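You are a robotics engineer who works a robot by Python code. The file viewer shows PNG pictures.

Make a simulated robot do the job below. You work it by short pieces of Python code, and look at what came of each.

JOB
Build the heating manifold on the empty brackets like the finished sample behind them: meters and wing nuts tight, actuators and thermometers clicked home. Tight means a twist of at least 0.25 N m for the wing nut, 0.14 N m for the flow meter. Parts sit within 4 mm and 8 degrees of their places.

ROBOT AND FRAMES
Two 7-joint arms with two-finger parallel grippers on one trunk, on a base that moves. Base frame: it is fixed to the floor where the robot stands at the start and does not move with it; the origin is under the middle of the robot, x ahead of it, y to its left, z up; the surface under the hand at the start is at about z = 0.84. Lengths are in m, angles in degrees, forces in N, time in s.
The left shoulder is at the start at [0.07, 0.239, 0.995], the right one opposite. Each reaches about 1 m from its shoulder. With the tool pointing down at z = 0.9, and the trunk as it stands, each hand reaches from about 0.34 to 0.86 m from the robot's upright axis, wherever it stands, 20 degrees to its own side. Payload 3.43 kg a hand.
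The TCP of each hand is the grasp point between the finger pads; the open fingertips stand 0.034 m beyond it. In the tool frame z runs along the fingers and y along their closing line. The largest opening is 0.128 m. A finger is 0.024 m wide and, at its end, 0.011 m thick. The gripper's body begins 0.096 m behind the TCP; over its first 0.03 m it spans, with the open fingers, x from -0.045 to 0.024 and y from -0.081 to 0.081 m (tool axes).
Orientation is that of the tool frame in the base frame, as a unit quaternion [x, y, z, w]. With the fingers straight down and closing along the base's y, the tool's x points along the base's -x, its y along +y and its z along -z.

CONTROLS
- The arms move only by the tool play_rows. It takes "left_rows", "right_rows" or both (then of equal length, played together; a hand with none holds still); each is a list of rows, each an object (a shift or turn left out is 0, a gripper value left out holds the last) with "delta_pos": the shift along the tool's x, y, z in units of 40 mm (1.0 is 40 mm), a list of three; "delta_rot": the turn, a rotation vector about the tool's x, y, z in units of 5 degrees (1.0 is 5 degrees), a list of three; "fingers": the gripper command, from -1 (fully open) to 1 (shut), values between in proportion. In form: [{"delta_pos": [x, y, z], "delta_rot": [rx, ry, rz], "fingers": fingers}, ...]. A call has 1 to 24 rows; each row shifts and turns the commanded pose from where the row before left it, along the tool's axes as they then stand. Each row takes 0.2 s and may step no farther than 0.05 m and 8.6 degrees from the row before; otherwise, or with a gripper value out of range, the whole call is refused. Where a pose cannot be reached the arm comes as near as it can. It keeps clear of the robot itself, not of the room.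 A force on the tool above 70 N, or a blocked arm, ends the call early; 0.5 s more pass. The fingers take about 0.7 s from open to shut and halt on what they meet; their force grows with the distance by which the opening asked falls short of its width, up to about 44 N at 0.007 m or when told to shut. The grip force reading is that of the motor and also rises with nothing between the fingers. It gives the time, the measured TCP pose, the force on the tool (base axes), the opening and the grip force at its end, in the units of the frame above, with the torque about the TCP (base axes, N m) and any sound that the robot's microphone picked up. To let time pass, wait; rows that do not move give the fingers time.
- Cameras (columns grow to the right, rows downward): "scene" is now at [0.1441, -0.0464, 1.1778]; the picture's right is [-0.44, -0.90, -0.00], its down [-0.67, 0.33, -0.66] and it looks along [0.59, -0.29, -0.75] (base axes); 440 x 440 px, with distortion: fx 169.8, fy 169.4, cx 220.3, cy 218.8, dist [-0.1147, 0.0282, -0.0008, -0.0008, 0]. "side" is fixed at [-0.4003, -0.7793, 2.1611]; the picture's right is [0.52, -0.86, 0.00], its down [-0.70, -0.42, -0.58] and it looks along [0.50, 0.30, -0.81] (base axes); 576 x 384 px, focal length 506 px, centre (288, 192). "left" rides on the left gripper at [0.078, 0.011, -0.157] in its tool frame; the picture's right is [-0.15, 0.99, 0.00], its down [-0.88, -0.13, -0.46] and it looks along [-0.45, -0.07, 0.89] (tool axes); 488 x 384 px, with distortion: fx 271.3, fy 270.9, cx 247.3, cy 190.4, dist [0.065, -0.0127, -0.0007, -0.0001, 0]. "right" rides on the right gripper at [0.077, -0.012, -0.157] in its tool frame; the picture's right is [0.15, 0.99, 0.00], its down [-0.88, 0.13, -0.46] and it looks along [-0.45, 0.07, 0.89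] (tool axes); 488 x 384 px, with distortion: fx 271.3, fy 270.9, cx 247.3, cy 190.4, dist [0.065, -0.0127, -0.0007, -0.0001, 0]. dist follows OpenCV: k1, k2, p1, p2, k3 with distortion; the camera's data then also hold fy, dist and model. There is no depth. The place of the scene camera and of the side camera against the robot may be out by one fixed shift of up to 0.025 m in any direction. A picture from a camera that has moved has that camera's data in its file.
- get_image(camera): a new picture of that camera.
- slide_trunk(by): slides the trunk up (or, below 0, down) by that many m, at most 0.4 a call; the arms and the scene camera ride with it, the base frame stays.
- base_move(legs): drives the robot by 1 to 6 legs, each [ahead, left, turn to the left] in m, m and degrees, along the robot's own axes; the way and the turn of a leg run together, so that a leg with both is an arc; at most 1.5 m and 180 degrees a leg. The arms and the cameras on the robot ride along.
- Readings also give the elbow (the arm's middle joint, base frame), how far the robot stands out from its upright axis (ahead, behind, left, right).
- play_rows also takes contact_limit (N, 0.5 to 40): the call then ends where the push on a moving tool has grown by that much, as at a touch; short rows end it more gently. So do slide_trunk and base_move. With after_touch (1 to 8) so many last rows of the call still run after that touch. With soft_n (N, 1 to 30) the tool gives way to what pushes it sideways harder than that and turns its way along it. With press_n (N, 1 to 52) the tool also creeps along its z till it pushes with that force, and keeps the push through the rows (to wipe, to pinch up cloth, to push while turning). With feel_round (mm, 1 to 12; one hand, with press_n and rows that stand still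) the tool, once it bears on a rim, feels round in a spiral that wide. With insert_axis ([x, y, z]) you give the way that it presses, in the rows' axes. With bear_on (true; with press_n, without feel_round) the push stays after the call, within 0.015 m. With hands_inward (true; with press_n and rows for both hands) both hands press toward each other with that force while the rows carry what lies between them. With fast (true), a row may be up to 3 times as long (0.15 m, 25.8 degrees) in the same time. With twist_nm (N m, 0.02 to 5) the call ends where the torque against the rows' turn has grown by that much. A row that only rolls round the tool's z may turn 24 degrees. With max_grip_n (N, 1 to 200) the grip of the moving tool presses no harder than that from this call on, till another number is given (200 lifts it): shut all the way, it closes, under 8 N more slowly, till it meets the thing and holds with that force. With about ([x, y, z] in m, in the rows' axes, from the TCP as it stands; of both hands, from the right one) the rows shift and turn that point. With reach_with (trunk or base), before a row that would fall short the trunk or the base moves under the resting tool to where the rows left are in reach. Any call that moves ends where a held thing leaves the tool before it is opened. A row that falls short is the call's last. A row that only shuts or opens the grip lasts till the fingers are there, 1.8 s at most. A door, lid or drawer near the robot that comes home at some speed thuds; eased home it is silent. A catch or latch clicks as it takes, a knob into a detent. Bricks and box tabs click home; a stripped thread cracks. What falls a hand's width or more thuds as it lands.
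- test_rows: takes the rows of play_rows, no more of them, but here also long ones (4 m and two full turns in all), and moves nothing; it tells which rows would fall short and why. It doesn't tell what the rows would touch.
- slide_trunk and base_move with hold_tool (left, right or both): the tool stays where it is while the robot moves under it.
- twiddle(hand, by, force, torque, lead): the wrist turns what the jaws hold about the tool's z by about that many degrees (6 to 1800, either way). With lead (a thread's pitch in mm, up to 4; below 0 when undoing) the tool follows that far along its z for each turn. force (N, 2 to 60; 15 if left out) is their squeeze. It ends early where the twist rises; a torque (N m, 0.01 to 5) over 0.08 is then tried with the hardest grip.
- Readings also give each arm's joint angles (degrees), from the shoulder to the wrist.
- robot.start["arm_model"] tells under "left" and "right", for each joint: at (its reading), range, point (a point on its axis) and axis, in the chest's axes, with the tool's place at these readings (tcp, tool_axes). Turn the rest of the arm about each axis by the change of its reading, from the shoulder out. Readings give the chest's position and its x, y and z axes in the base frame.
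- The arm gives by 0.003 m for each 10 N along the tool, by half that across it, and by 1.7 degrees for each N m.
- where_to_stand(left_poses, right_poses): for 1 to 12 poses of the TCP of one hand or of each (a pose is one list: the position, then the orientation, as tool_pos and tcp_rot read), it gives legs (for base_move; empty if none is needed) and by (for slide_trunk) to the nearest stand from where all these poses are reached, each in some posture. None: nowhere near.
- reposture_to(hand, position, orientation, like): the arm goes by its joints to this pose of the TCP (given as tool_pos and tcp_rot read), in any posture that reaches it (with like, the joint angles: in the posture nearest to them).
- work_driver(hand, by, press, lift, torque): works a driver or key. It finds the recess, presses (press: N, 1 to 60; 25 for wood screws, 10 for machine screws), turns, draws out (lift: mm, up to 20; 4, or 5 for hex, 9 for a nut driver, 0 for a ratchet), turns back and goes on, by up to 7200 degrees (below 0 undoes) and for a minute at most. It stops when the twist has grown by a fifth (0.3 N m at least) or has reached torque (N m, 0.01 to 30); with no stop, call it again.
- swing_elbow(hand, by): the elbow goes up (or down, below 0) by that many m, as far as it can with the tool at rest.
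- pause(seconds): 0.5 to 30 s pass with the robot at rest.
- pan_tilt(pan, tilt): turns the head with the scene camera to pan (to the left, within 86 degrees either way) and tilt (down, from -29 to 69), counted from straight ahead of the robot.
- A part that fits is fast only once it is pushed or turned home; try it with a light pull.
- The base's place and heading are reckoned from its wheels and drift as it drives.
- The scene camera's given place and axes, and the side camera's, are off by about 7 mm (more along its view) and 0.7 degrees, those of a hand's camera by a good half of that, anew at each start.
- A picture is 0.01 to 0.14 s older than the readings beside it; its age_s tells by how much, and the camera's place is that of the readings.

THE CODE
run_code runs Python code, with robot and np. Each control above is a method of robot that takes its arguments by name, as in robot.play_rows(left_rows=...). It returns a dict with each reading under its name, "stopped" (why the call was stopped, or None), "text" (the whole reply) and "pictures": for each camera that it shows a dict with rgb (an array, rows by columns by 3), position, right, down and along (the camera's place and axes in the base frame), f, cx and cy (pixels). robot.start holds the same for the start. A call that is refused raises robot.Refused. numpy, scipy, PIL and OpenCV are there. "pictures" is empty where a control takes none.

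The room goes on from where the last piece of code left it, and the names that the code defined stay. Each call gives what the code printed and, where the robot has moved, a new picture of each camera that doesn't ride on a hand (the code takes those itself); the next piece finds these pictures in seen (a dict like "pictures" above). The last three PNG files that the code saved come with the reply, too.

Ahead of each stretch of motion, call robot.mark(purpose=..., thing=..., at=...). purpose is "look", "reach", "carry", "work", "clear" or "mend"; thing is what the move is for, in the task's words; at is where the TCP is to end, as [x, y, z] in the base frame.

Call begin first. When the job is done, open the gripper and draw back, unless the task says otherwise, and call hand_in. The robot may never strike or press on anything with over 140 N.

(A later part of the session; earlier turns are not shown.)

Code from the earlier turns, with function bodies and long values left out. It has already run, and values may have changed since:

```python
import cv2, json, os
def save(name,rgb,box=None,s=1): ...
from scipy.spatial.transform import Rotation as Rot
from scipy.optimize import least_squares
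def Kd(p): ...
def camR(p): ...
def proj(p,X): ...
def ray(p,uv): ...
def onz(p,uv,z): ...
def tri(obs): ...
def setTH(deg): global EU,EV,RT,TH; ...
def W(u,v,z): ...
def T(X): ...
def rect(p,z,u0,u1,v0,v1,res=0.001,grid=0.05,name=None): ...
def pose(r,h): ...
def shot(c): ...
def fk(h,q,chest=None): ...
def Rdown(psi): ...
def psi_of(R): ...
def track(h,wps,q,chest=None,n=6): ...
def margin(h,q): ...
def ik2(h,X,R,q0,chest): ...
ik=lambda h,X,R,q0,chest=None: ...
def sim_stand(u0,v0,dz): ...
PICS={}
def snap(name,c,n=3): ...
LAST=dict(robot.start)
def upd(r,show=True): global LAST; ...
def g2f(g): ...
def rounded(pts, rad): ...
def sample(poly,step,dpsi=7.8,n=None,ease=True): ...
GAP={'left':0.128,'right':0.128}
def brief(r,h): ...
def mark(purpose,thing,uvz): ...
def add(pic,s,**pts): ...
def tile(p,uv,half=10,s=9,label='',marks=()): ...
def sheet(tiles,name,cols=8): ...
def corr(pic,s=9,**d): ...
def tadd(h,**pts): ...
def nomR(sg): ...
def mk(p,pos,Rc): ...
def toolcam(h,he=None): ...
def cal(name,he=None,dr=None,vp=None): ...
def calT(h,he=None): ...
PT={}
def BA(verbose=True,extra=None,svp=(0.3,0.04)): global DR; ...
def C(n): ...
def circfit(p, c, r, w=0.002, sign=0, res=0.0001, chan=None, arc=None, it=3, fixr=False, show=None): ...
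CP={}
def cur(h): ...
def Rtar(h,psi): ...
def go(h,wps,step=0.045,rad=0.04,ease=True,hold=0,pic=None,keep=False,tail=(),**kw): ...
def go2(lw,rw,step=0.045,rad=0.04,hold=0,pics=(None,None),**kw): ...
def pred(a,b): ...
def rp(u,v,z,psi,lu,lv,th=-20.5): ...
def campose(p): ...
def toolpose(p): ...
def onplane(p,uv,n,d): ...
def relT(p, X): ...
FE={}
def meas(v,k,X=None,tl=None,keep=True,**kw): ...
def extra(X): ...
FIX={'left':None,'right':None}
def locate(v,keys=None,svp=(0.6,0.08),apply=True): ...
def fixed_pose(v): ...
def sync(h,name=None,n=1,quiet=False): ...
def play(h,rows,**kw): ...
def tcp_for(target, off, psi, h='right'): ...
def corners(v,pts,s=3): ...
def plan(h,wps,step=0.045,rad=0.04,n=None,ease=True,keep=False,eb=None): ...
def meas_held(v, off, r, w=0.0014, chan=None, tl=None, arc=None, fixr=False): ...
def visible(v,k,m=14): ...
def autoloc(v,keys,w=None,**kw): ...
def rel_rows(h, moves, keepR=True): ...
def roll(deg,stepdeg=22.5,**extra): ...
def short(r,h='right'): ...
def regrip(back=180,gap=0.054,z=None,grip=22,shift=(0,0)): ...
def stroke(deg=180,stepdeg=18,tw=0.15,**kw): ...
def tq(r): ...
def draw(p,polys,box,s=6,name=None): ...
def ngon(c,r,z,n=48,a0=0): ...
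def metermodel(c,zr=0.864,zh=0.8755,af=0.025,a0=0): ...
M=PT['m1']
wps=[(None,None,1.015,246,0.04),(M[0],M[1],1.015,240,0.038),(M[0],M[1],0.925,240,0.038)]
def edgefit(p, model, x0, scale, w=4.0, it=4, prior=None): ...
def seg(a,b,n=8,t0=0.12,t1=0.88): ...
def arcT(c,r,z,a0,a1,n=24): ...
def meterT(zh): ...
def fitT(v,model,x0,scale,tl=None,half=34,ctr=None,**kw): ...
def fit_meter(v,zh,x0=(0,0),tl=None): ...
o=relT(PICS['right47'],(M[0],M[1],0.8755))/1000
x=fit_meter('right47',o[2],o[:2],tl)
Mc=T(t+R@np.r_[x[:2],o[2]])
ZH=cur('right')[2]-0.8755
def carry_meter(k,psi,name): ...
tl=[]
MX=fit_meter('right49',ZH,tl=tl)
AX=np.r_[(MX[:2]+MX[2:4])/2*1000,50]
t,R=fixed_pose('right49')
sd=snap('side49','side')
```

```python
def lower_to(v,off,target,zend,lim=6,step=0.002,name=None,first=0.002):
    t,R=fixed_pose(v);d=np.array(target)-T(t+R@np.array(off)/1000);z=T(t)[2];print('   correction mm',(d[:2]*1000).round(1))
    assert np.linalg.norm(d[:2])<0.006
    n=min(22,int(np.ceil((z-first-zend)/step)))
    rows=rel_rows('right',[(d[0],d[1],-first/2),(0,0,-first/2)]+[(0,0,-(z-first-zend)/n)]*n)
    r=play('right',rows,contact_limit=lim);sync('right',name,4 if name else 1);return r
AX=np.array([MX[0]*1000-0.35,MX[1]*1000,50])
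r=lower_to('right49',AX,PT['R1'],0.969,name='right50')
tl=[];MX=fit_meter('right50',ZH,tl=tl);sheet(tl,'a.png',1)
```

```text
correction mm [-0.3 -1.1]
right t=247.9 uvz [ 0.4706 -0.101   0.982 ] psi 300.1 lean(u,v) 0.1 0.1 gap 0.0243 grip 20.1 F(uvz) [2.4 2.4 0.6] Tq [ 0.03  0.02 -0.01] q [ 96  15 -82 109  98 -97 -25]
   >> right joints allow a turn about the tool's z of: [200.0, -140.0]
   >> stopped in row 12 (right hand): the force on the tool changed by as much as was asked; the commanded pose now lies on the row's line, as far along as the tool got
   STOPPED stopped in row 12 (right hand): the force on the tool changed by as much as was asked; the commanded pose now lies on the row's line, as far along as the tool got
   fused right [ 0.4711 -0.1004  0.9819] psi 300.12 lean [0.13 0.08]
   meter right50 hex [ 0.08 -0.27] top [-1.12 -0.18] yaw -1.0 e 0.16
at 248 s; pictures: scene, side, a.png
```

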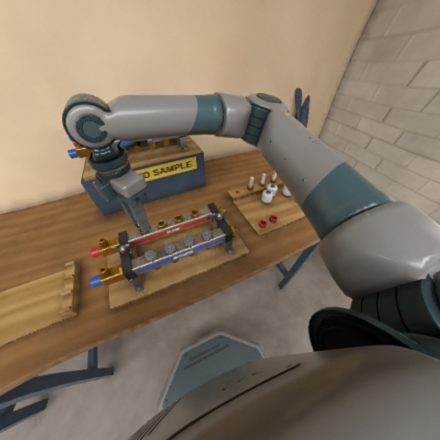

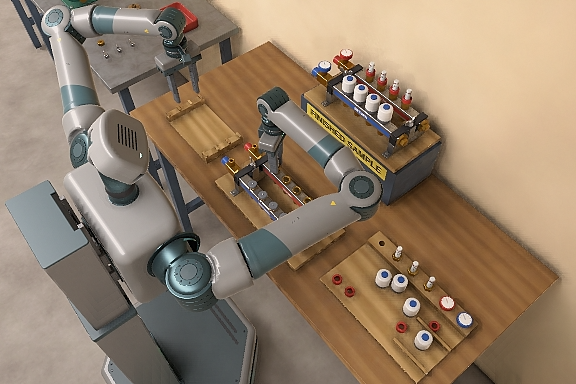

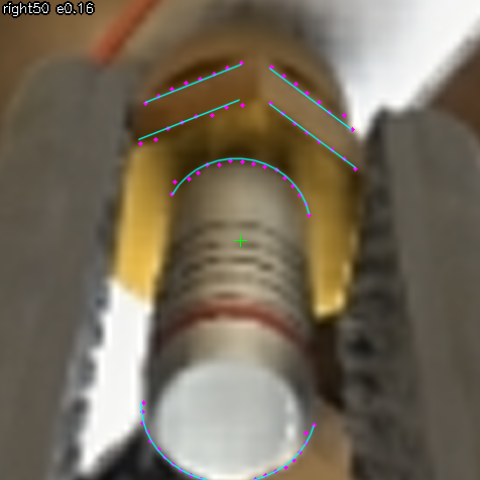

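```python
mark('work','flow meter',(PT['R1'][0],PT['R1'][1],0.974))
r=upd(robot.play_rows(right_rows=rel_rows('right',[(0.0004,0.0004,0),(0,0,0),(0,0,0)]),press_n=4),False);short(r);sync('right')
r=upd(robot.play_rows(right_rows=roll(180,20),press_n=3,twist_nm=0.12),False);short(r);sync('right','right51',4)
tl=[];MX=fit_meter('right51',ZH,tl=tl);sheet(tl,'a.png',1)
```

```text
t=249 [ 0.4706 -0.101   0.982 ] psi 300.1 gap 0.0243 grip 20 F [3.8 1.1 5.3] Tq [0.02 0.01 0.02] q7 -25.5 []
   fused right [ 0.471  -0.1004  0.9819] psi 300.11 lean [0.14 0.08]
  t=251 [ 0.4715 -0.1013  0.9813] psi 120.1 gap 0.0243 grip 20 F [0.2 3.4 3.2] Tq [ 0.03 -0.06  0.02] q7 153.1 []
   fused right [ 0.4718 -0.101   0.9808] psi 120.07 lean [-0.13  0.03]
   meter right51 hex [ 0.   -0.29] top [-0.99 -0.17] yaw 0.3 e 0.14
at 251 s; pictures: scene, side, a.png
```

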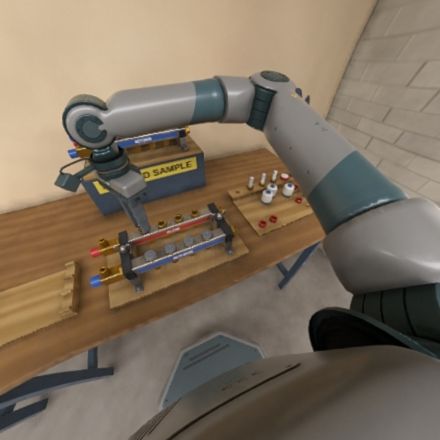

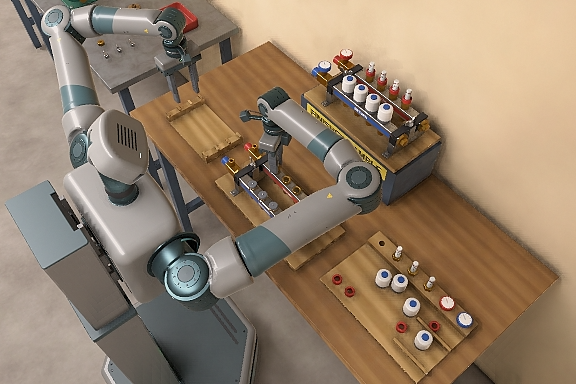

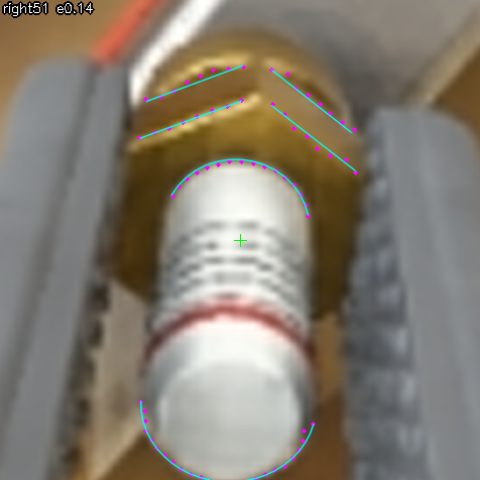

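```python
r=upd(robot.twiddle(hand='right',by=720,force=15,torque=0.22,lead=1.5),False);brief(r,'right');GAP['right']=r['right_finger_gap']
sync('right','right52',4)
save('a.png',PICS['right52']['rgb'],box=(150,70,340,240),s=6)
```

```text
right t=297.2 uvz [ 0.4719 -0.1002  0.9777] psi 119.4 lean(u,v) -0.1 0.5 gap 0.0383 grip 0.1 F(uvz) [-0.9  0.9 -0.3] Tq [ 0.   -0.04 -0.02] q [  89   14  -75  109   94 -104  156]
   >> left_mean force: [0.03, -0.09, 0.21]
   >> right_mean force: [-0.51, 0.01, -0.06]
   >> fingers rolled: 720.0
   >> strokes: 5
   fused right [ 0.4726 -0.1005  0.9775] psi 119.41 lean [-0.08  0.43]
at 297 s; pictures: scene, side, a.png
```

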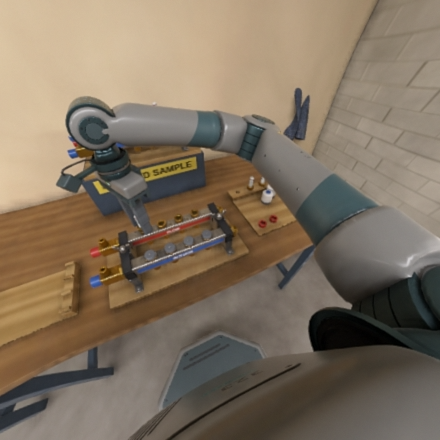

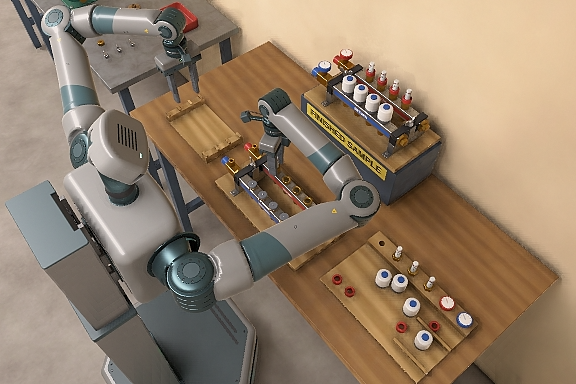

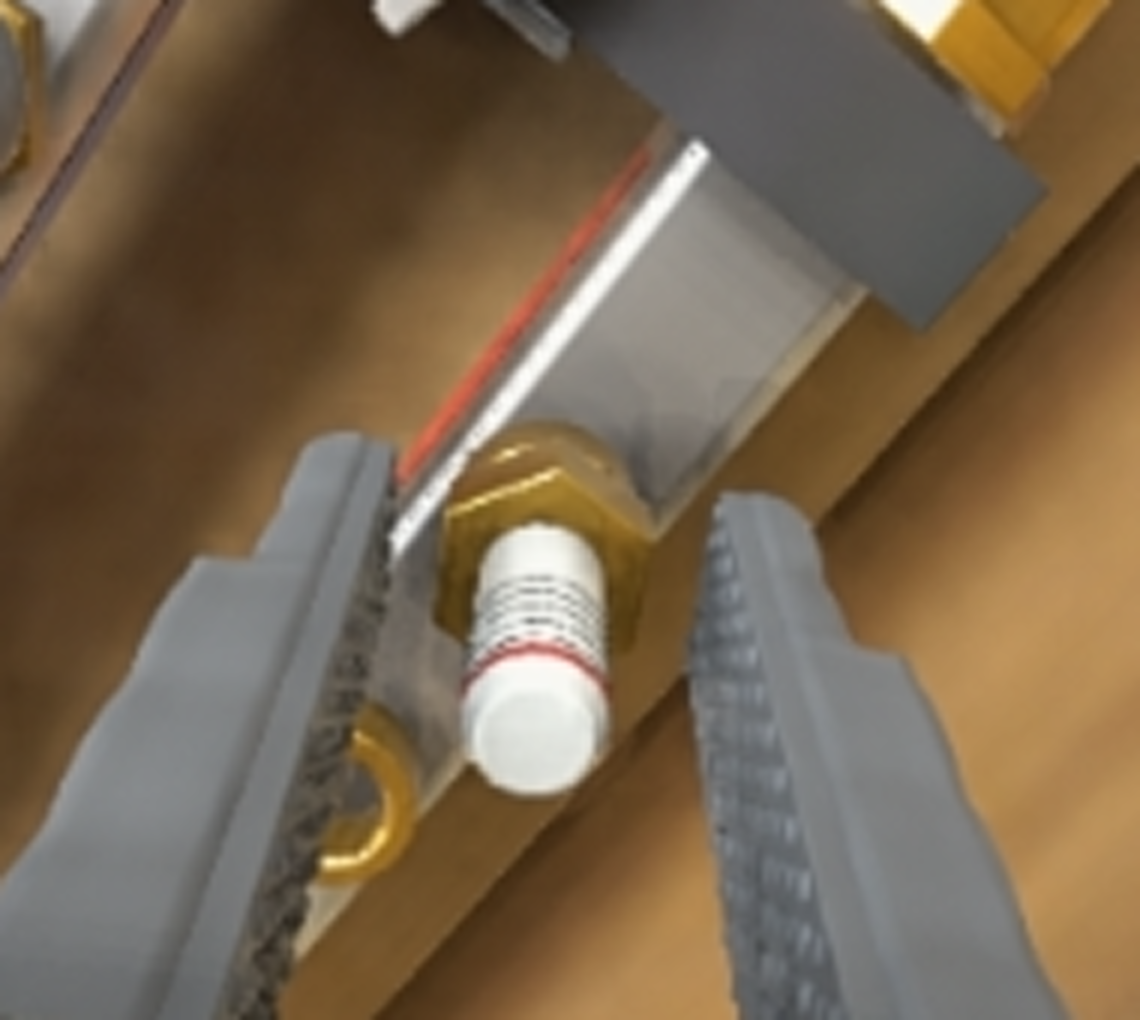

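```python
def mregrip(back,z=None,grip=10,shift=(0,0),gap=0.036,opened=False,dpsi=0):
    sync('right',quiet=True);dz=0. if z is None else float(np.clip(z-cur('right')[2]+(0 if opened else 0.0006),-0.004,0.004))
    t,R=CP['right'];d=R.T@W(shift[0],shift[1],dz)/0.04
    lev=Rot.from_matrix(R.T@Rdown(psi_of(R))).as_rotvec()*180/np.pi/5 if opened else np.zeros(3)
    rows=([] if opened else [{'fingers':g2f(gap)}])+[{'delta_pos':[float(x) for x in d],'delta_rot':[float(lev[0]),float(lev[1]),-7/5]}]+roll(-(back-7),23.5)+[{},{'fingers':1.0}]
    r=upd(robot.play_rows(right_rows=rows,max_grip_n=grip),False);short(r);return r
tl=[];x=fit_meter('right52',ZH,tl=tl)
print(robot.test_rows(right_rows=roll(-300,23))['text'])
r=mregrip(300,z=0.9775,opened=True);sync('right','right53',2)
r=stroke(300,15,tw=0.09);sync('right','right54',2)
for v in('right53','right54'): fit_meter(v,ZH,tl=tl)
sheet(tl,'a.png',3)
```

```text
meter right52 hex [ 0.66 -0.92] top [ 0.06 -0.59] yaw 0.4 e 0.14
every row is in reach
  t=302 [ 0.4712 -0.1009  0.9777] psi 59.4 gap 0.0244 grip 13 F [-0.6  2.2  2.2] Tq [ 0.03  0.01 -0.02] q7 -144.6 []
   fused right [ 0.4721 -0.1005  0.978 ] psi 59.41 lean [-0.05  0.02]
  t=305 [ 0.4726 -0.1012  0.9769] psi 255.4 gap 0.0244 grip 12 F [-2.6  0.5  0.5] Tq [-0.01  0.07 -0.12] q7 19.0 ['stopped in row 13 (right hand): the torque grew by the amount asked; the commanded pose is now the measured one']
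   fused right [ 0.472  -0.1011  0.9769] psi 255.43 lean [-0.12 -0.08]
   meter right53 hex [-0.11 -0.33] top [-0.88 -0.35] yaw -3.7 e 0.14
   meter right54 hex [ 0.44 -0.17] top [-0.31 -0.22] yaw 0.8 e 0.19
at 305 s; pictures: scene, side, a.png
```

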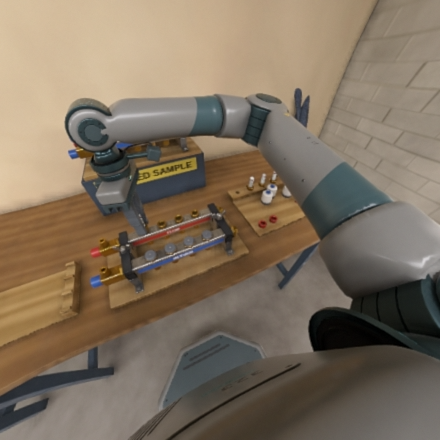

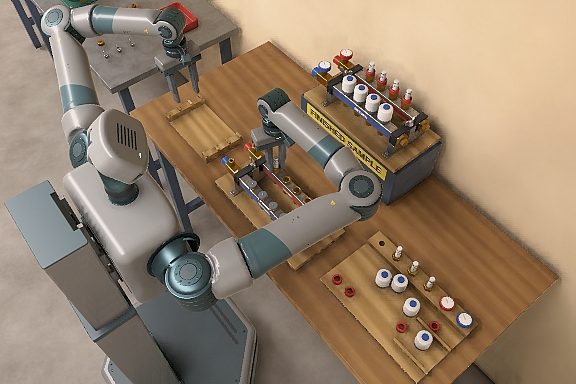

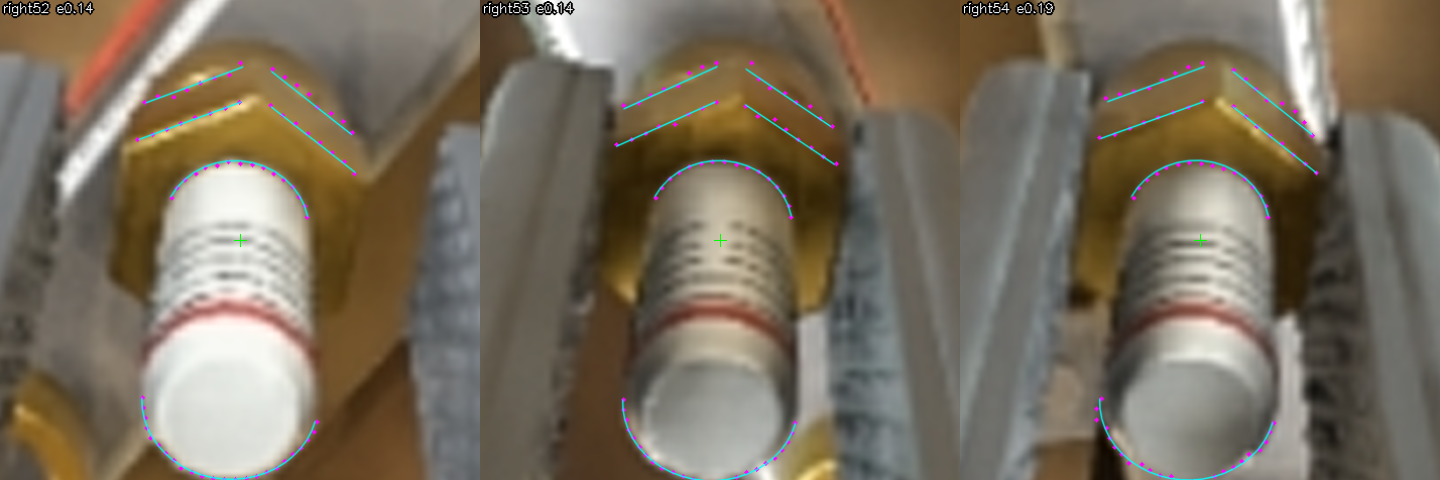

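```python
r=upd(robot.play_rows(right_rows=[{'fingers':1.0,'delta_rot':[0,0,0.3/5]},{}],max_grip_n=30),False);short(r)
t0=tq(r)
r=upd(robot.play_rows(right_rows=roll(30,1.25),twist_nm=float(np.clip(0.2-t0,0.05,0.35))),False);short(r)
if r['stopped']:
    r=upd(robot.play_rows(right_rows=roll(2.0,0.7),twist_nm=0.4),False);short(r)
```

```text
t=305 [ 0.4726 -0.1012  0.9769] psi 256.3 gap 0.0242 grip 29 F [-1.1  2.4  0.9] Tq [ 0.   -0.01 -0.15] q7 18.1 []
  t=310 [ 0.4725 -0.1011  0.9768] psi 239.7 gap 0.0243 grip 29 F [-0.3 -1.   0.8] Tq [-0.02 -0.02 -0.2 ] q7 34.8 ['stopped in row 16 (right hand): the torque grew by the amount asked; the commanded pose is now the measured one']
  t=311 [ 0.4726 -0.1011  0.9768] psi 239.3 gap 0.0243 grip 30 F [-0.2 -1.6 -0.5] Tq [-0.01 -0.05 -0.06] q7 35.1 ['stopped in row 3 (right hand): the torque grew by the amount asked; the commanded pose is now the measured one']
at 311 s; pictures: scene, side
```

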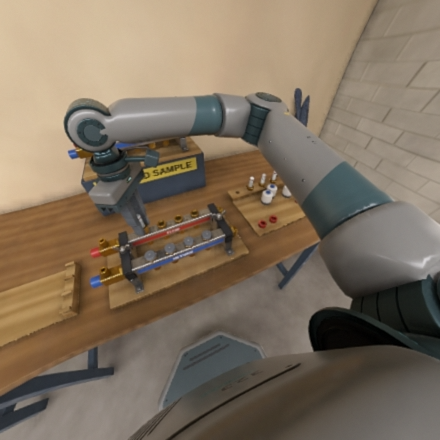

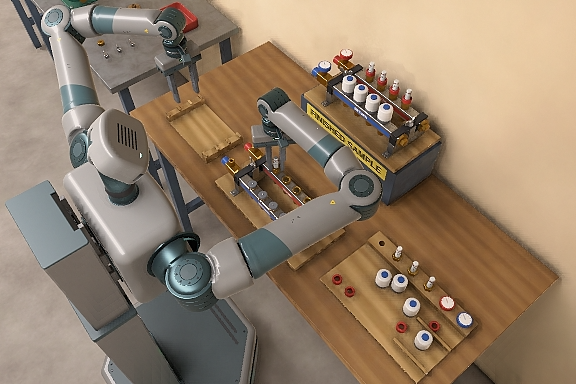

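```python
r=upd(robot.play_rows(right_rows=roll(2.4,0.8),twist_nm=0.55),False);short(r)
```

```text
t=312 [ 0.4726 -0.101   0.9768] psi 238.9 gap 0.0243 grip 29 F [ 1.5 -2.4  0.4] Tq [-0.01 -0.07 -0.03] q7 35.5 ['stopped in row 3 (right hand): the torque grew by the amount asked; the commanded pose is now the measured one']
at 312 s; pictures: scene, side
```

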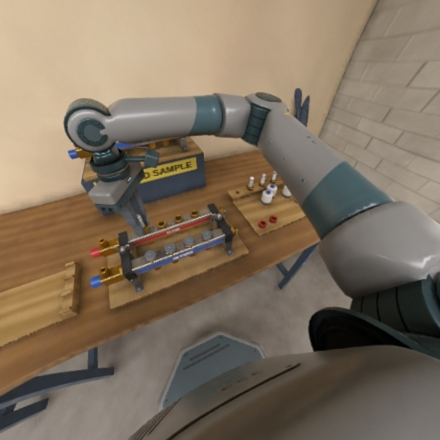

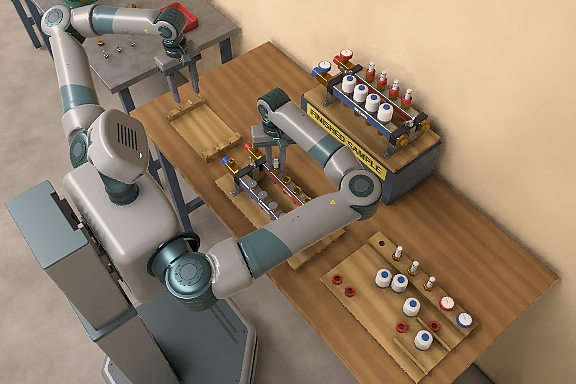

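```python
print([l for l in r['text'].split('\n')[-4:]], [k for k in r.keys() if 'sound' in k or 'hear' in k])
def short(r,h='right'):
    skip=('clock','left_','right_','left joints','right joints','trunk travel','robot x','stands out','chest ','head pan')
    t,R=pose(r,h);m=[l[:70] for l in r['text'].split('\n') if l.strip() and not l.startswith(skip)]
    print('  t=%.0f'%r['clock'],T(t).round(4),'psi %.1f gap %.4f grip %.0f'%(psi_of(R),r[h+'_finger_gap'],r[h+'_gripper_force']),'F',T(r[h+'_ft_force']).round(1),'Tq',T(r[h+'_ft_torque']).round(2),'q67',r[h+'_joint angles'][5:],m)
mark('clear','flow meter',(0.472,-0.101,1.04))
r=upd(robot.play_rows(right_rows=[{'fingers':g2f(0.038)}]),False);short(r);GAP['right']=0.038
sync('right','right55',4)
def goto_meter(k,psi,name):
    M=PT[k];c=cur('right');mark('reach','flow meter',(M[0],M[1],0.901))
    r=go('right',[(None,None,1.06,c[3],0.038),(0.53,-0.40,1.05,(c[3]+psi)/2,0.038),(M[0],M[1],0.99,psi,0.038),(M[0],M[1],0.925,psi,0.038)],rad=0.025,pic=name)
    tl=[];o=relT(PICS[name],(M[0],M[1],0.8755))/1000;x=fit_meter(name,o[2],o[:2],tl)
    t,R=toolpose(PICS[name]);Mc=T(t+R@np.r_[(x[:2]+x[2:4])/2,o[2]]);print('   meter at',Mc,'map',M);sheet(tl,'a.png',1)
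    save('b.png',PICS[name]['rgb'],s=2)
    return Mc,x
Mc,x=goto_meter('m2',300,'right56')
```

```text
['chest position: [-0.0637, -0.1021, 1.1303]', 'chest axes: [[0.936, -0.3519, -0.0037], [0.3519, 0.9361, -0.0014], [0.004, 0.0, 1.0]]', 'head pan, tilt: [-26.0, 48.4]', 'stopped in row 3 (right hand): the torque grew by the amount asked; the commanded pose is now the measured one'] []
  t=313 [ 0.4724 -0.101   0.977 ] psi 238.9 gap 0.0384 grip 0 F [ 0.1 -0.5  0.4] Tq [0.   0.04 0.01] q67 [-95.8, 35.5] []
   fused right [ 0.4714 -0.1006  0.9768] psi 238.90 lean [-0.15 -0.24]
right t=316.5 uvz [ 0.5782 -0.5274  0.923 ] psi 300.0 lean(u,v) 0.1 0.2 gap 0.0384 grip 0.0 F(uvz) [-0.1 -0.3 -0.5] Tq [-0.01  0.03  0.  ] q [ 90  59 -85  97  91 -95 -82]
   >> right joints allow a turn about the tool's z of: [250.0, -90.0]
   fused right [ 0.5787 -0.5274  0.9241] psi 300.03 lean [0.02 0.26]
   meter right56 hex [-2.31  0.17] top [-2.93  0.29] yaw -0.5 e 0.13
   meter at [ 0.5772 -0.525   0.8755] map [ 0.5777 -0.5258  0.9146]
at 317 s; pictures: scene, side, a.png, b.png
```

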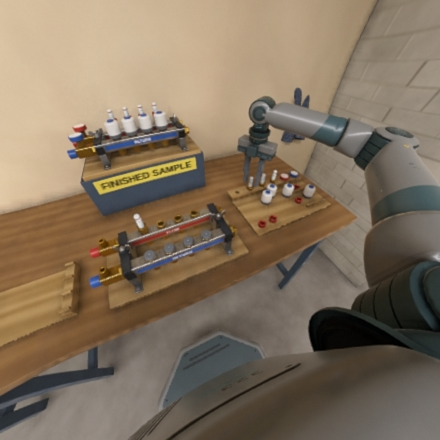

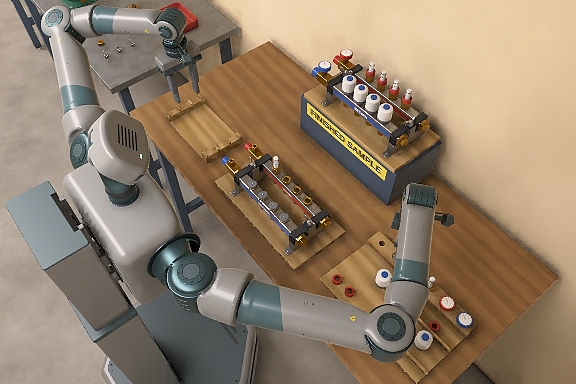

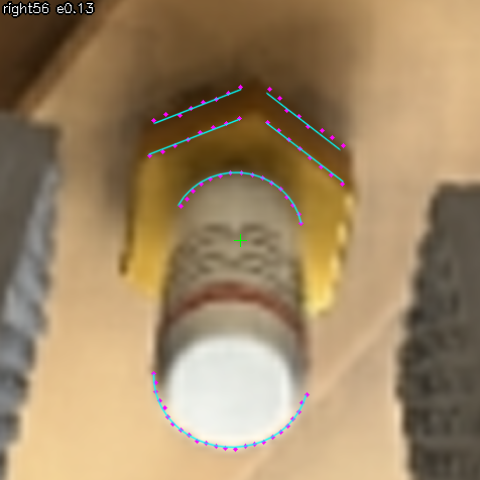

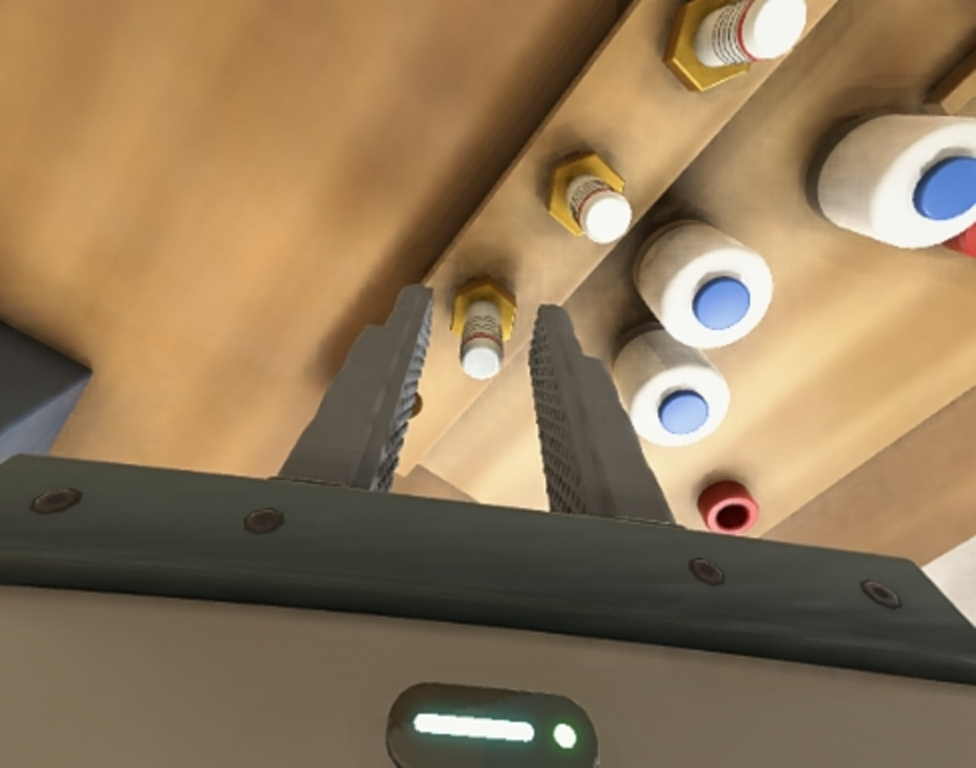

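```python
def pick_meter(Mc,psi,name):
    global ZH
    r=go('right',[(Mc[0],Mc[1],0.916,psi,0.036),(Mc[0],Mc[1],0.901,psi,0.034)],rad=0.003,step=0.008,hold=1,tail=[{'fingers':1.0}],max_grip_n=22,pic=name)
    ZH=cur('right')[2]-0.8755;x=fit_meter(name,ZH);assert 0.023<LAST['right_finger_gap']<0.026;return x
def hover_meter(k,psi,name,keys):
    r=carry_meter(k,psi,name);tl=[];x=fit_meter(name,ZH,tl=tl);AX=np.array([x[0]*1000-0.35,x[1]*1000,50])
    autoloc(name,keys);t,R=fixed_pose(name);print('   stub at',T(t+R@AX/1000),'port',PT[k]);sheet(tl,'a.png',1);save('b.png',PICS[name]['rgb'],s=2);return AX
x=pick_meter(Mc,300,'right57')
AX=hover_meter('R2',360,'right58',['R3','R4','B1','B2','B3','B4','Rp'])
```

```text
right t=318.6 uvz [ 0.5774 -0.5255  0.9007] psi 300.0 lean(u,v) -0.1 0.1 gap 0.0245 grip 19.6 F(uvz) [-0.2  0.7  0.4] Tq [ 0.01 -0.01 -0.03] q [ 88  59 -85  97  89 -93 -82]
   >> left_mean force: [-0.05, -0.13, -0.01]
   >> right_mean force: [-0.21, 0.13, 0.11]
   >> right joints allow a turn about the tool's z of: [250.0, -90.0]
   fused right [ 0.5779 -0.5249  0.9013] psi 300.04 lean [-0.12  0.14]
   meter right57 hex [ 0.36 -0.15] top [-0.67 -0.02] yaw -0.5 e 0.16
right t=321.8 uvz [ 0.47   -0.1483  0.9945] psi 0.4 lean(u,v) 0.2 -0.3 gap 0.0245 grip 19.3 F(uvz) [ 0.   0.  -0.7] Tq [0.01 0.01 0.  ] q [ 96  21 -81 112 100 -98 -88]
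   >> right joints allow a turn about the tool's z of: [300.0, -80.0]
   fused right [ 0.4706 -0.1474  0.995 ] psi 0.34 lean [ 0.09 -0.33]
   meter right58 hex [ 0.47 -0.13] top [-0.69 -0.13] yaw 0.9 e 0.16
     R3 d [-1.5  0.6] r 9.3 e 0.24 REJ
     R4 d [-1.4  0.3] r 9.1 e 0.23 REJ
     B2 d [-0.8  0.2] r 1.9 e 0.06 
     Rp d [-1.3 -0.2] r 5.3 e 0.14 
   locate right58 ['B2', 'Rp'] shift uvz mm [ 1.21 -0.07  0.35] rot [-0.01  0.   -0.03] maxres px 0.18
   stub at [ 0.472  -0.1476  0.9454] port [ 0.4724 -0.1503  0.9367]
at 322 s; pictures: scene, side, a.png, b.png
```

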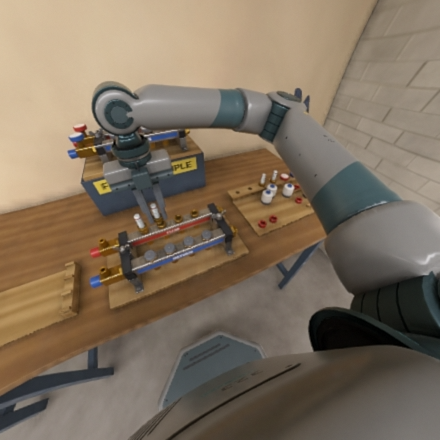

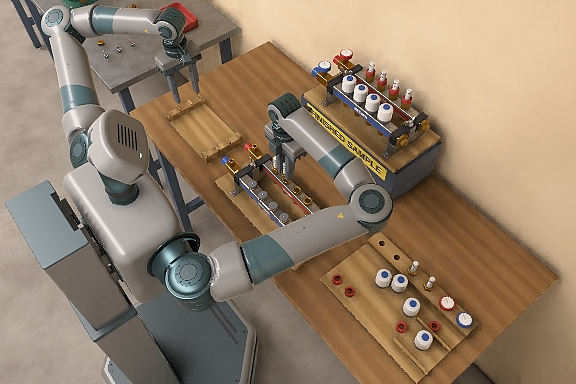

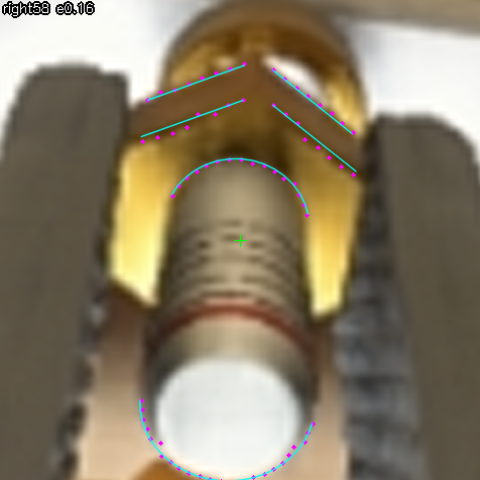

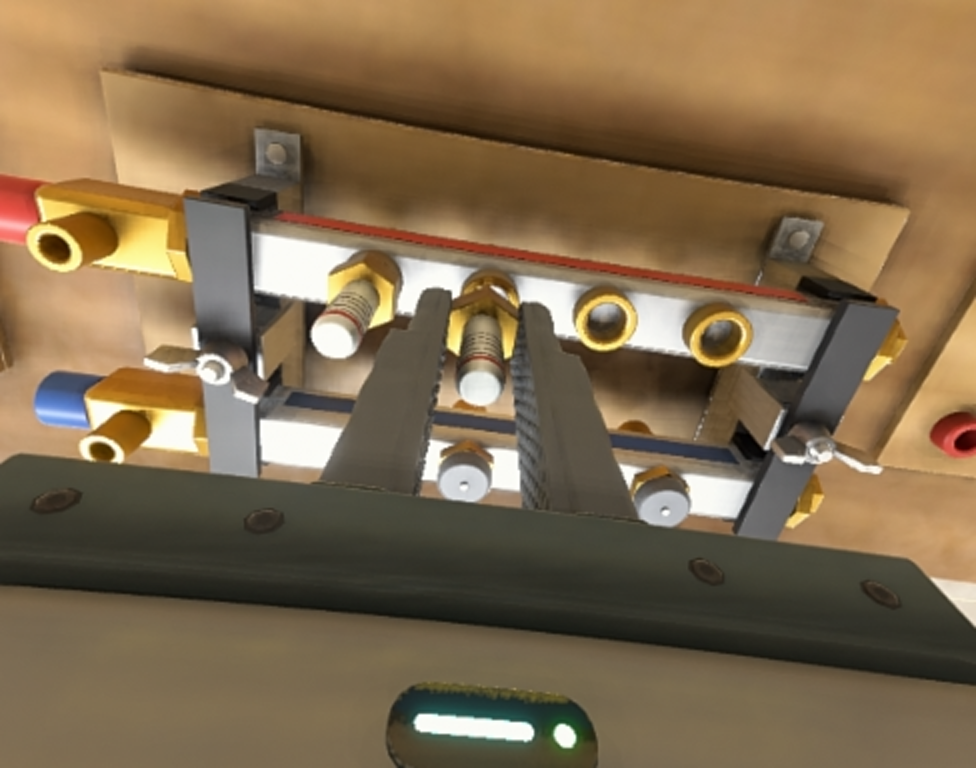

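```python
def run_meter(k):
    z0=cur('right')[2];assert 0.9785<z0<0.9845,z0
    mark('work','flow meter',(PT[k][0],PT[k][1],0.977))
    F=T(LAST['right_ft_force'])[:2];sh=np.clip(F*0.00013,-0.0007,0.0007)
    r=upd(robot.play_rows(right_rows=rel_rows('right',[(sh[0],sh[1],0),(0,0,0)])+roll(240,20),press_n=3,twist_nm=0.1),False);short(r);tot=240
    if r['stopped']: return r,tot
    for back,fw in((300,300),(300,300),(240,185)):
        F=T(r['right_ft_force'])[:2];sh=np.clip(F*0.00008,-0.0004,0.0004)
        r=mregrip(back,z=z0-0.0015*tot/360-0.0003,grip=15,shift=sh)
        if r['stopped'] or not 0.023<r['right_finger_gap']<0.0255: return r,tot
        r=stroke(fw,23.1 if fw==300 else 18.5,tw=0.1);tot+=fw
        if r['stopped']: return r,tot
    return r,tot
r=lower_to('right58',AX,PT['R2'],0.973,name='right59')
r,tot=run_meter('R2');print(tot);sync('right','right60',2)
```

```text
correction mm [ 0.4 -2.7]
right t=324.5 uvz [ 0.4706 -0.1511  0.9834] psi 0.4 lean(u,v) 0.0 -0.2 gap 0.0245 grip 19.4 F(uvz) [-1.3 -0.   0.2] Tq [ 0.08  0.04 -0.01] q [ 95  21 -82 113  98 -98 -88]
   >> right joints allow a turn about the tool's z of: [300.0, -80.0]
   >> stopped in row 11 (right hand): the force on the tool changed by as much as was asked; the commanded pose now lies on the row's line, as far along as the tool got
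   STOPPED stopped in row 11 (right hand): the force on the tool changed by as much as was asked; the commanded pose now lies on the row's line, as far along as the tool got
   fused right [ 0.4706 -0.1508  0.9832] psi 0.33 lean [-0.04 -0.2 ]
  t=328 [ 0.4716 -0.1509  0.982 ] psi 120.2 gap 0.0245 grip 20 F [1.9 1.1 3.8] Tq [ 0.03 -0.06  0.01] q67 [-87.8, 150.5] []
  t=334 [ 0.4712 -0.1505  0.9818] psi 60.2 gap 0.0246 grip 12 F [-1.8 -0.1  0.2] Tq [ 0.02  0.03 -0.04] q67 [-100.2, -147.1] []
  t=338 [ 0.4721 -0.1506  0.9797] psi 120.2 gap 0.0246 grip 13 F [-2.9  0.8  2.3] Tq [-0.06  0.07 -0.01] q67 [-89.9, 151.0] []
  t=343 [ 0.4722 -0.1516  0.9807] psi 60.1 gap 0.0246 grip 12 F [ 0.1 -1.7  0.8] Tq [ 0.04 -0.03  0.  ] q67 [-101.1, -146.9] []
  t=348 [ 0.4717 -0.1503  0.9781] psi 120.0 gap 0.0246 grip 13 F [ 2.1 -2.1 -0.8] Tq [-0.13 -0.03  0.02] q67 [-91.3, 151.8] []
  t=352 [ 0.473  -0.1497  0.9799] psi 360.0 gap 0.0249 grip 12 F [-0.3  2.2  0. ] Tq [ 0.06 -0.04  0.  ] q67 [-99.4, -87.2] []
  t=355 [ 0.4715 -0.1507  0.9799] psi 174.8 gap 0.0246 grip 13 F [0.9 2.5 1.9] Tq [0.05 0.03 0.  ] q67 [-92.9, 97.0] []
1025
   fused right [ 0.4717 -0.1508  0.9802] psi 174.85 lean [ 0.   -0.09]
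at 355 s; pictures: scene, side
```

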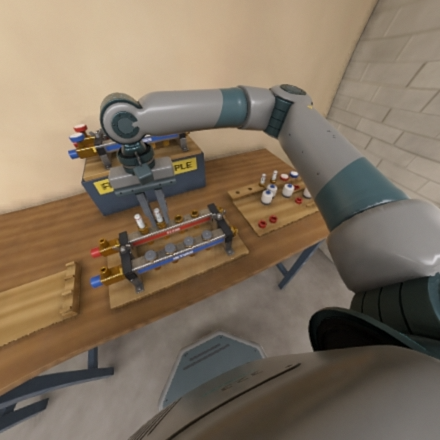

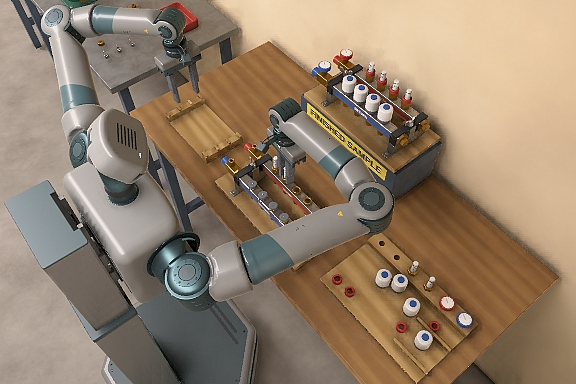

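```python
t0=tq(r)
r=upd(robot.play_rows(right_rows=[dict(x,fingers=1.0) for x in roll(24,6)]+roll(40,2.0),twist_nm=0.2,max_grip_n=30),False);short(r)
sync('right','right61',2);tl=[];fit_meter('right61',ZH,tl=tl);sheet(tl,'a.png',1)
```

```text
t=360 [ 0.4716 -0.1507  0.9797] psi 127.7 gap 0.0238 grip 29 F [ 0.3 -0.6  0.6] Tq [ 0.02 -0.   -0.17] q67 [-90.1, 143.6] ['stopped in row 17 (right hand): the torque grew by the amount asked; t']
   fused right [ 0.4724 -0.1509  0.9795] psi 127.74 lean [ 0.01 -0.11]
   meter right61 hex [ 0.77 -0.28] top [ 0.38 -0.57] yaw 7.8 e 0.14
at 360 s; pictures: scene, side, a.png
```

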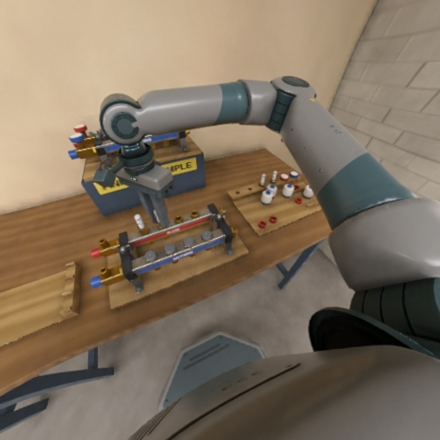

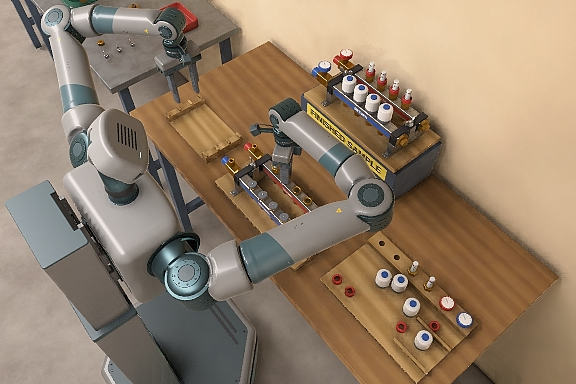

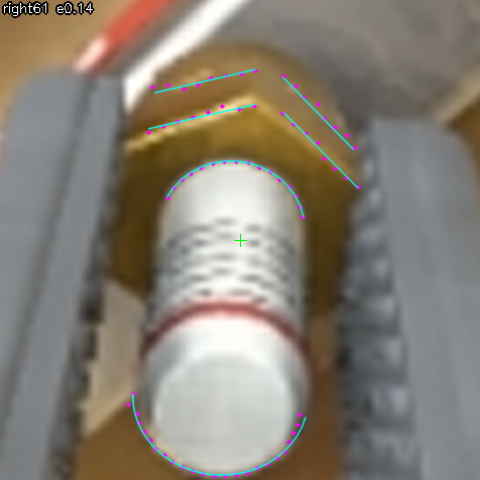

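```python
t0=tq(r)
r=upd(robot.play_rows(right_rows=roll(14.4,0.8),twist_nm=float(np.clip(0.27-t0,0.2,0.46))),False);short(r)
```

```text
t=364 [ 0.4716 -0.1505  0.9797] psi 119.3 gap 0.0239 grip 30 F [ 0.9 -0.  -0.2] Tq [ 0.05 -0.04 -0.11] q67 [-89.7, 152.1] ['stopped in row 14 (right hand): the torque grew by the amount asked; t']
at 364 s; pictures: scene, side
```

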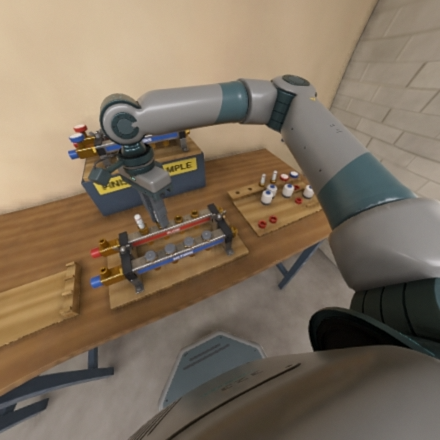

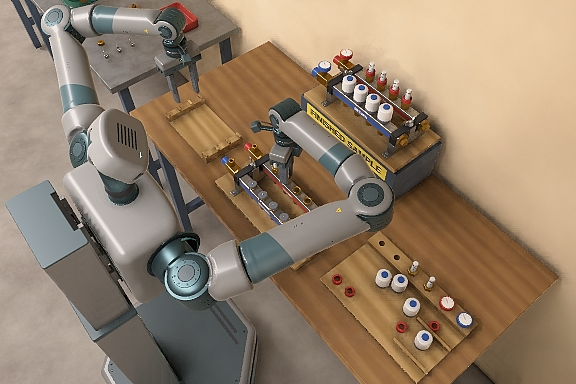

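```python
def release(thing,gap,at):
    mark('clear',thing,at);r=upd(robot.play_rows(right_rows=[{'fingers':g2f(gap)}]),False);short(r);GAP['right']=gap;FIX['right']=None;sync('right',quiet=True);return r
release('flow meter',0.036,(0.472,-0.15,1.04))
def goto_meter(k,psi,name,rise=1.055):
    M=PT[k];c=cur('right');mark('reach','flow meter',(M[0],M[1],0.901));p0=c[3]
    r=go('right',[(None,None,rise,p0+min(20,(psi-p0)*0.15),0.036),(M[0],M[1],1.02,psi-(psi-p0)*0.08,0.038),(M[0],M[1],0.96,psi,0.038),(M[0],M[1],0.925,psi,0.038)],rad=0.025,pic=name)
    tl=[];o=relT(PICS[name],(M[0],M[1],0.8755))/1000;x=fit_meter(name,o[2],o[:2],tl)
    t,R=toolpose(PICS[name]);Mc=T(t+R@np.r_[(x[:2]+x[2:4])/2,o[2]]);print('   meter at',Mc,'map',M);sheet(tl,'a.png',1)
    save('b.png',PICS[name]['rgb'],s=2)
    return Mc,x
Mc,x=goto_meter('m3',300,'right62')
```

```text
t=364 [ 0.4714 -0.1506  0.98  ] psi 119.8 gap 0.0359 grip 0 F [0.  0.8 0. ] Tq [-0.06  0.04  0.  ] q67 [-89.8, 151.5] []
right t=369.7 uvz [ 0.5756 -0.5853  0.9715] psi 296.0 lean(u,v) 0.3 0.1 gap 0.0374 grip 0.1 F(uvz) [ 0.2  0.3 -0.8] Tq [0.01 0.03 0.03] q [  93   62  -81   92   92 -101  -86]
   >> right joints allow a turn about the tool's z of: [250.0, -80.0]
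right t=370.5 uvz [ 0.5731 -0.5866  0.9229] psi 299.8 lean(u,v) 0.1 0.2 gap 0.0374 grip 0.0 F(uvz) [0.3 0.7 0.5] Tq [ 0.01 -0.02 -0.04] q [ 88  63 -82  93  89 -96 -90]
   >> right joints allow a turn about the tool's z of: [260.0, -80.0]
   fused right [ 0.5734 -0.5871  0.9232] psi 299.90 lean [0.09 0.15]
   meter right62 hex [ 0.89 -3.56] top [ 0.63 -3.69] yaw -1.9 e 0.14
   meter at [ 0.577  -0.5858  0.8755] map [ 0.5772 -0.5855  0.9147]
at 371 s; pictures: scene, side, a.png, b.png
```

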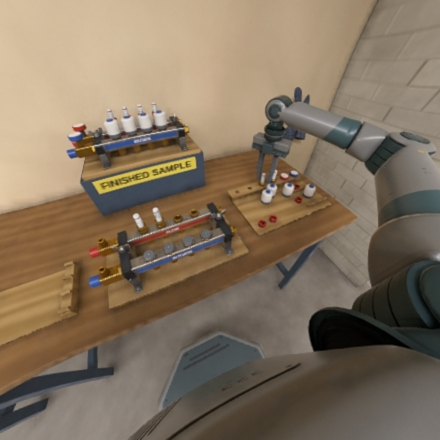

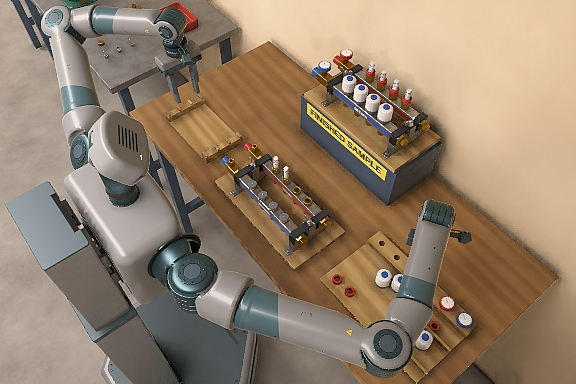

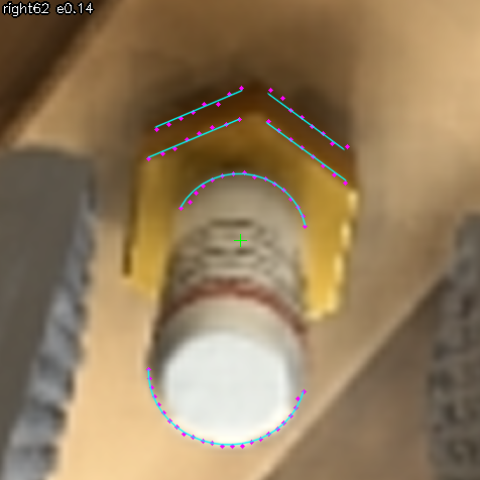

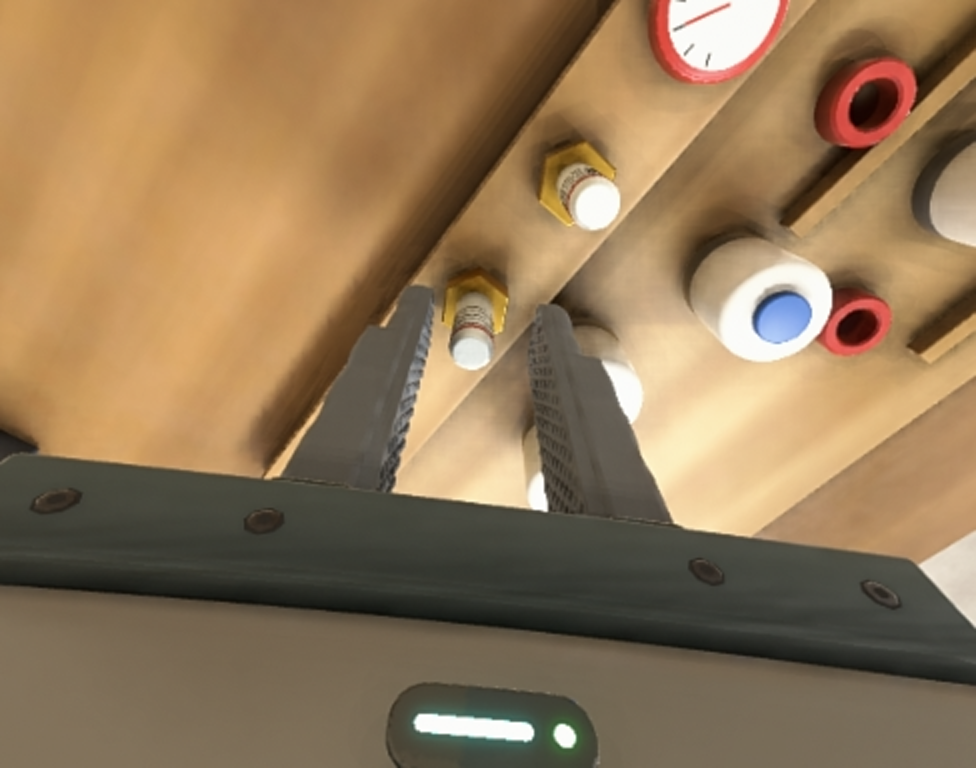

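```python
x=pick_meter(Mc,300,'right63')
for i in (1,2,3,4): FE['R%d'%i]=(0.0086,0.002,(0,0.3,1))
AX=hover_meter('R3',360,'right64',['R4','B1','B2','B3','B4','Rp'])
```

```text
right t=372.9 uvz [ 0.5781 -0.5857  0.9018] psi 299.7 lean(u,v) 0.0 0.1 gap 0.0241 grip 21.2 F(uvz) [0.2 0.2 0.2] Tq [ 0.    0.   -0.01] q [ 86  62 -82  92  88 -94 -90]
   >> left_mean force: [-0.01, 0.06, 0.17]
   >> right_mean force: [0.09, 0.01, 0.23]
   >> right joints allow a turn about the tool's z of: [260.0, -80.0]
   fused right [ 0.5795 -0.5862  0.9018] psi 299.84 lean [-0.05  0.08]
   meter right63 hex [-1.39  0.05] top [-1.72 -0.2 ] yaw -1.8 e 0.21
right t=377.2 uvz [ 0.4707 -0.2016  0.995 ] psi 0.1 lean(u,v) -0.1 0.1 gap 0.0241 grip 20.7 F(uvz) [ 0.3  0.1 -1.1] Tq [0.01 0.   0.01] q [ 98  28 -82 116 101 -98 -91]
   >> right joints allow a turn about the tool's z of: [270.0, -80.0]
   fused right [ 0.4706 -0.2016  0.9959] psi 0.08 lean [-0.12  0.09]
   meter right64 hex [-1.25 -0.18] top [-2.59 -0.04] yaw -0.2 e 0.15
     R4 d [-1.1 -0.1] r 8.3 e 0.21 
     B1 d [-0.9 -0.5] r 1.7 e 0.08 
     B3 d [-1.2 -0.3] r 1.7 e 0.10 
   locate right64 ['R4', 'B1', 'B3'] shift uvz mm [1.07 0.25 0.11] rot [ 0.01 -0.01 -0.01] maxres px 0.19
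   stub at [ 0.47   -0.2011  0.946 ] port [ 0.4724 -0.2004  0.9366]
at 377 s; pictures: scene, side, a.png, b.png
```

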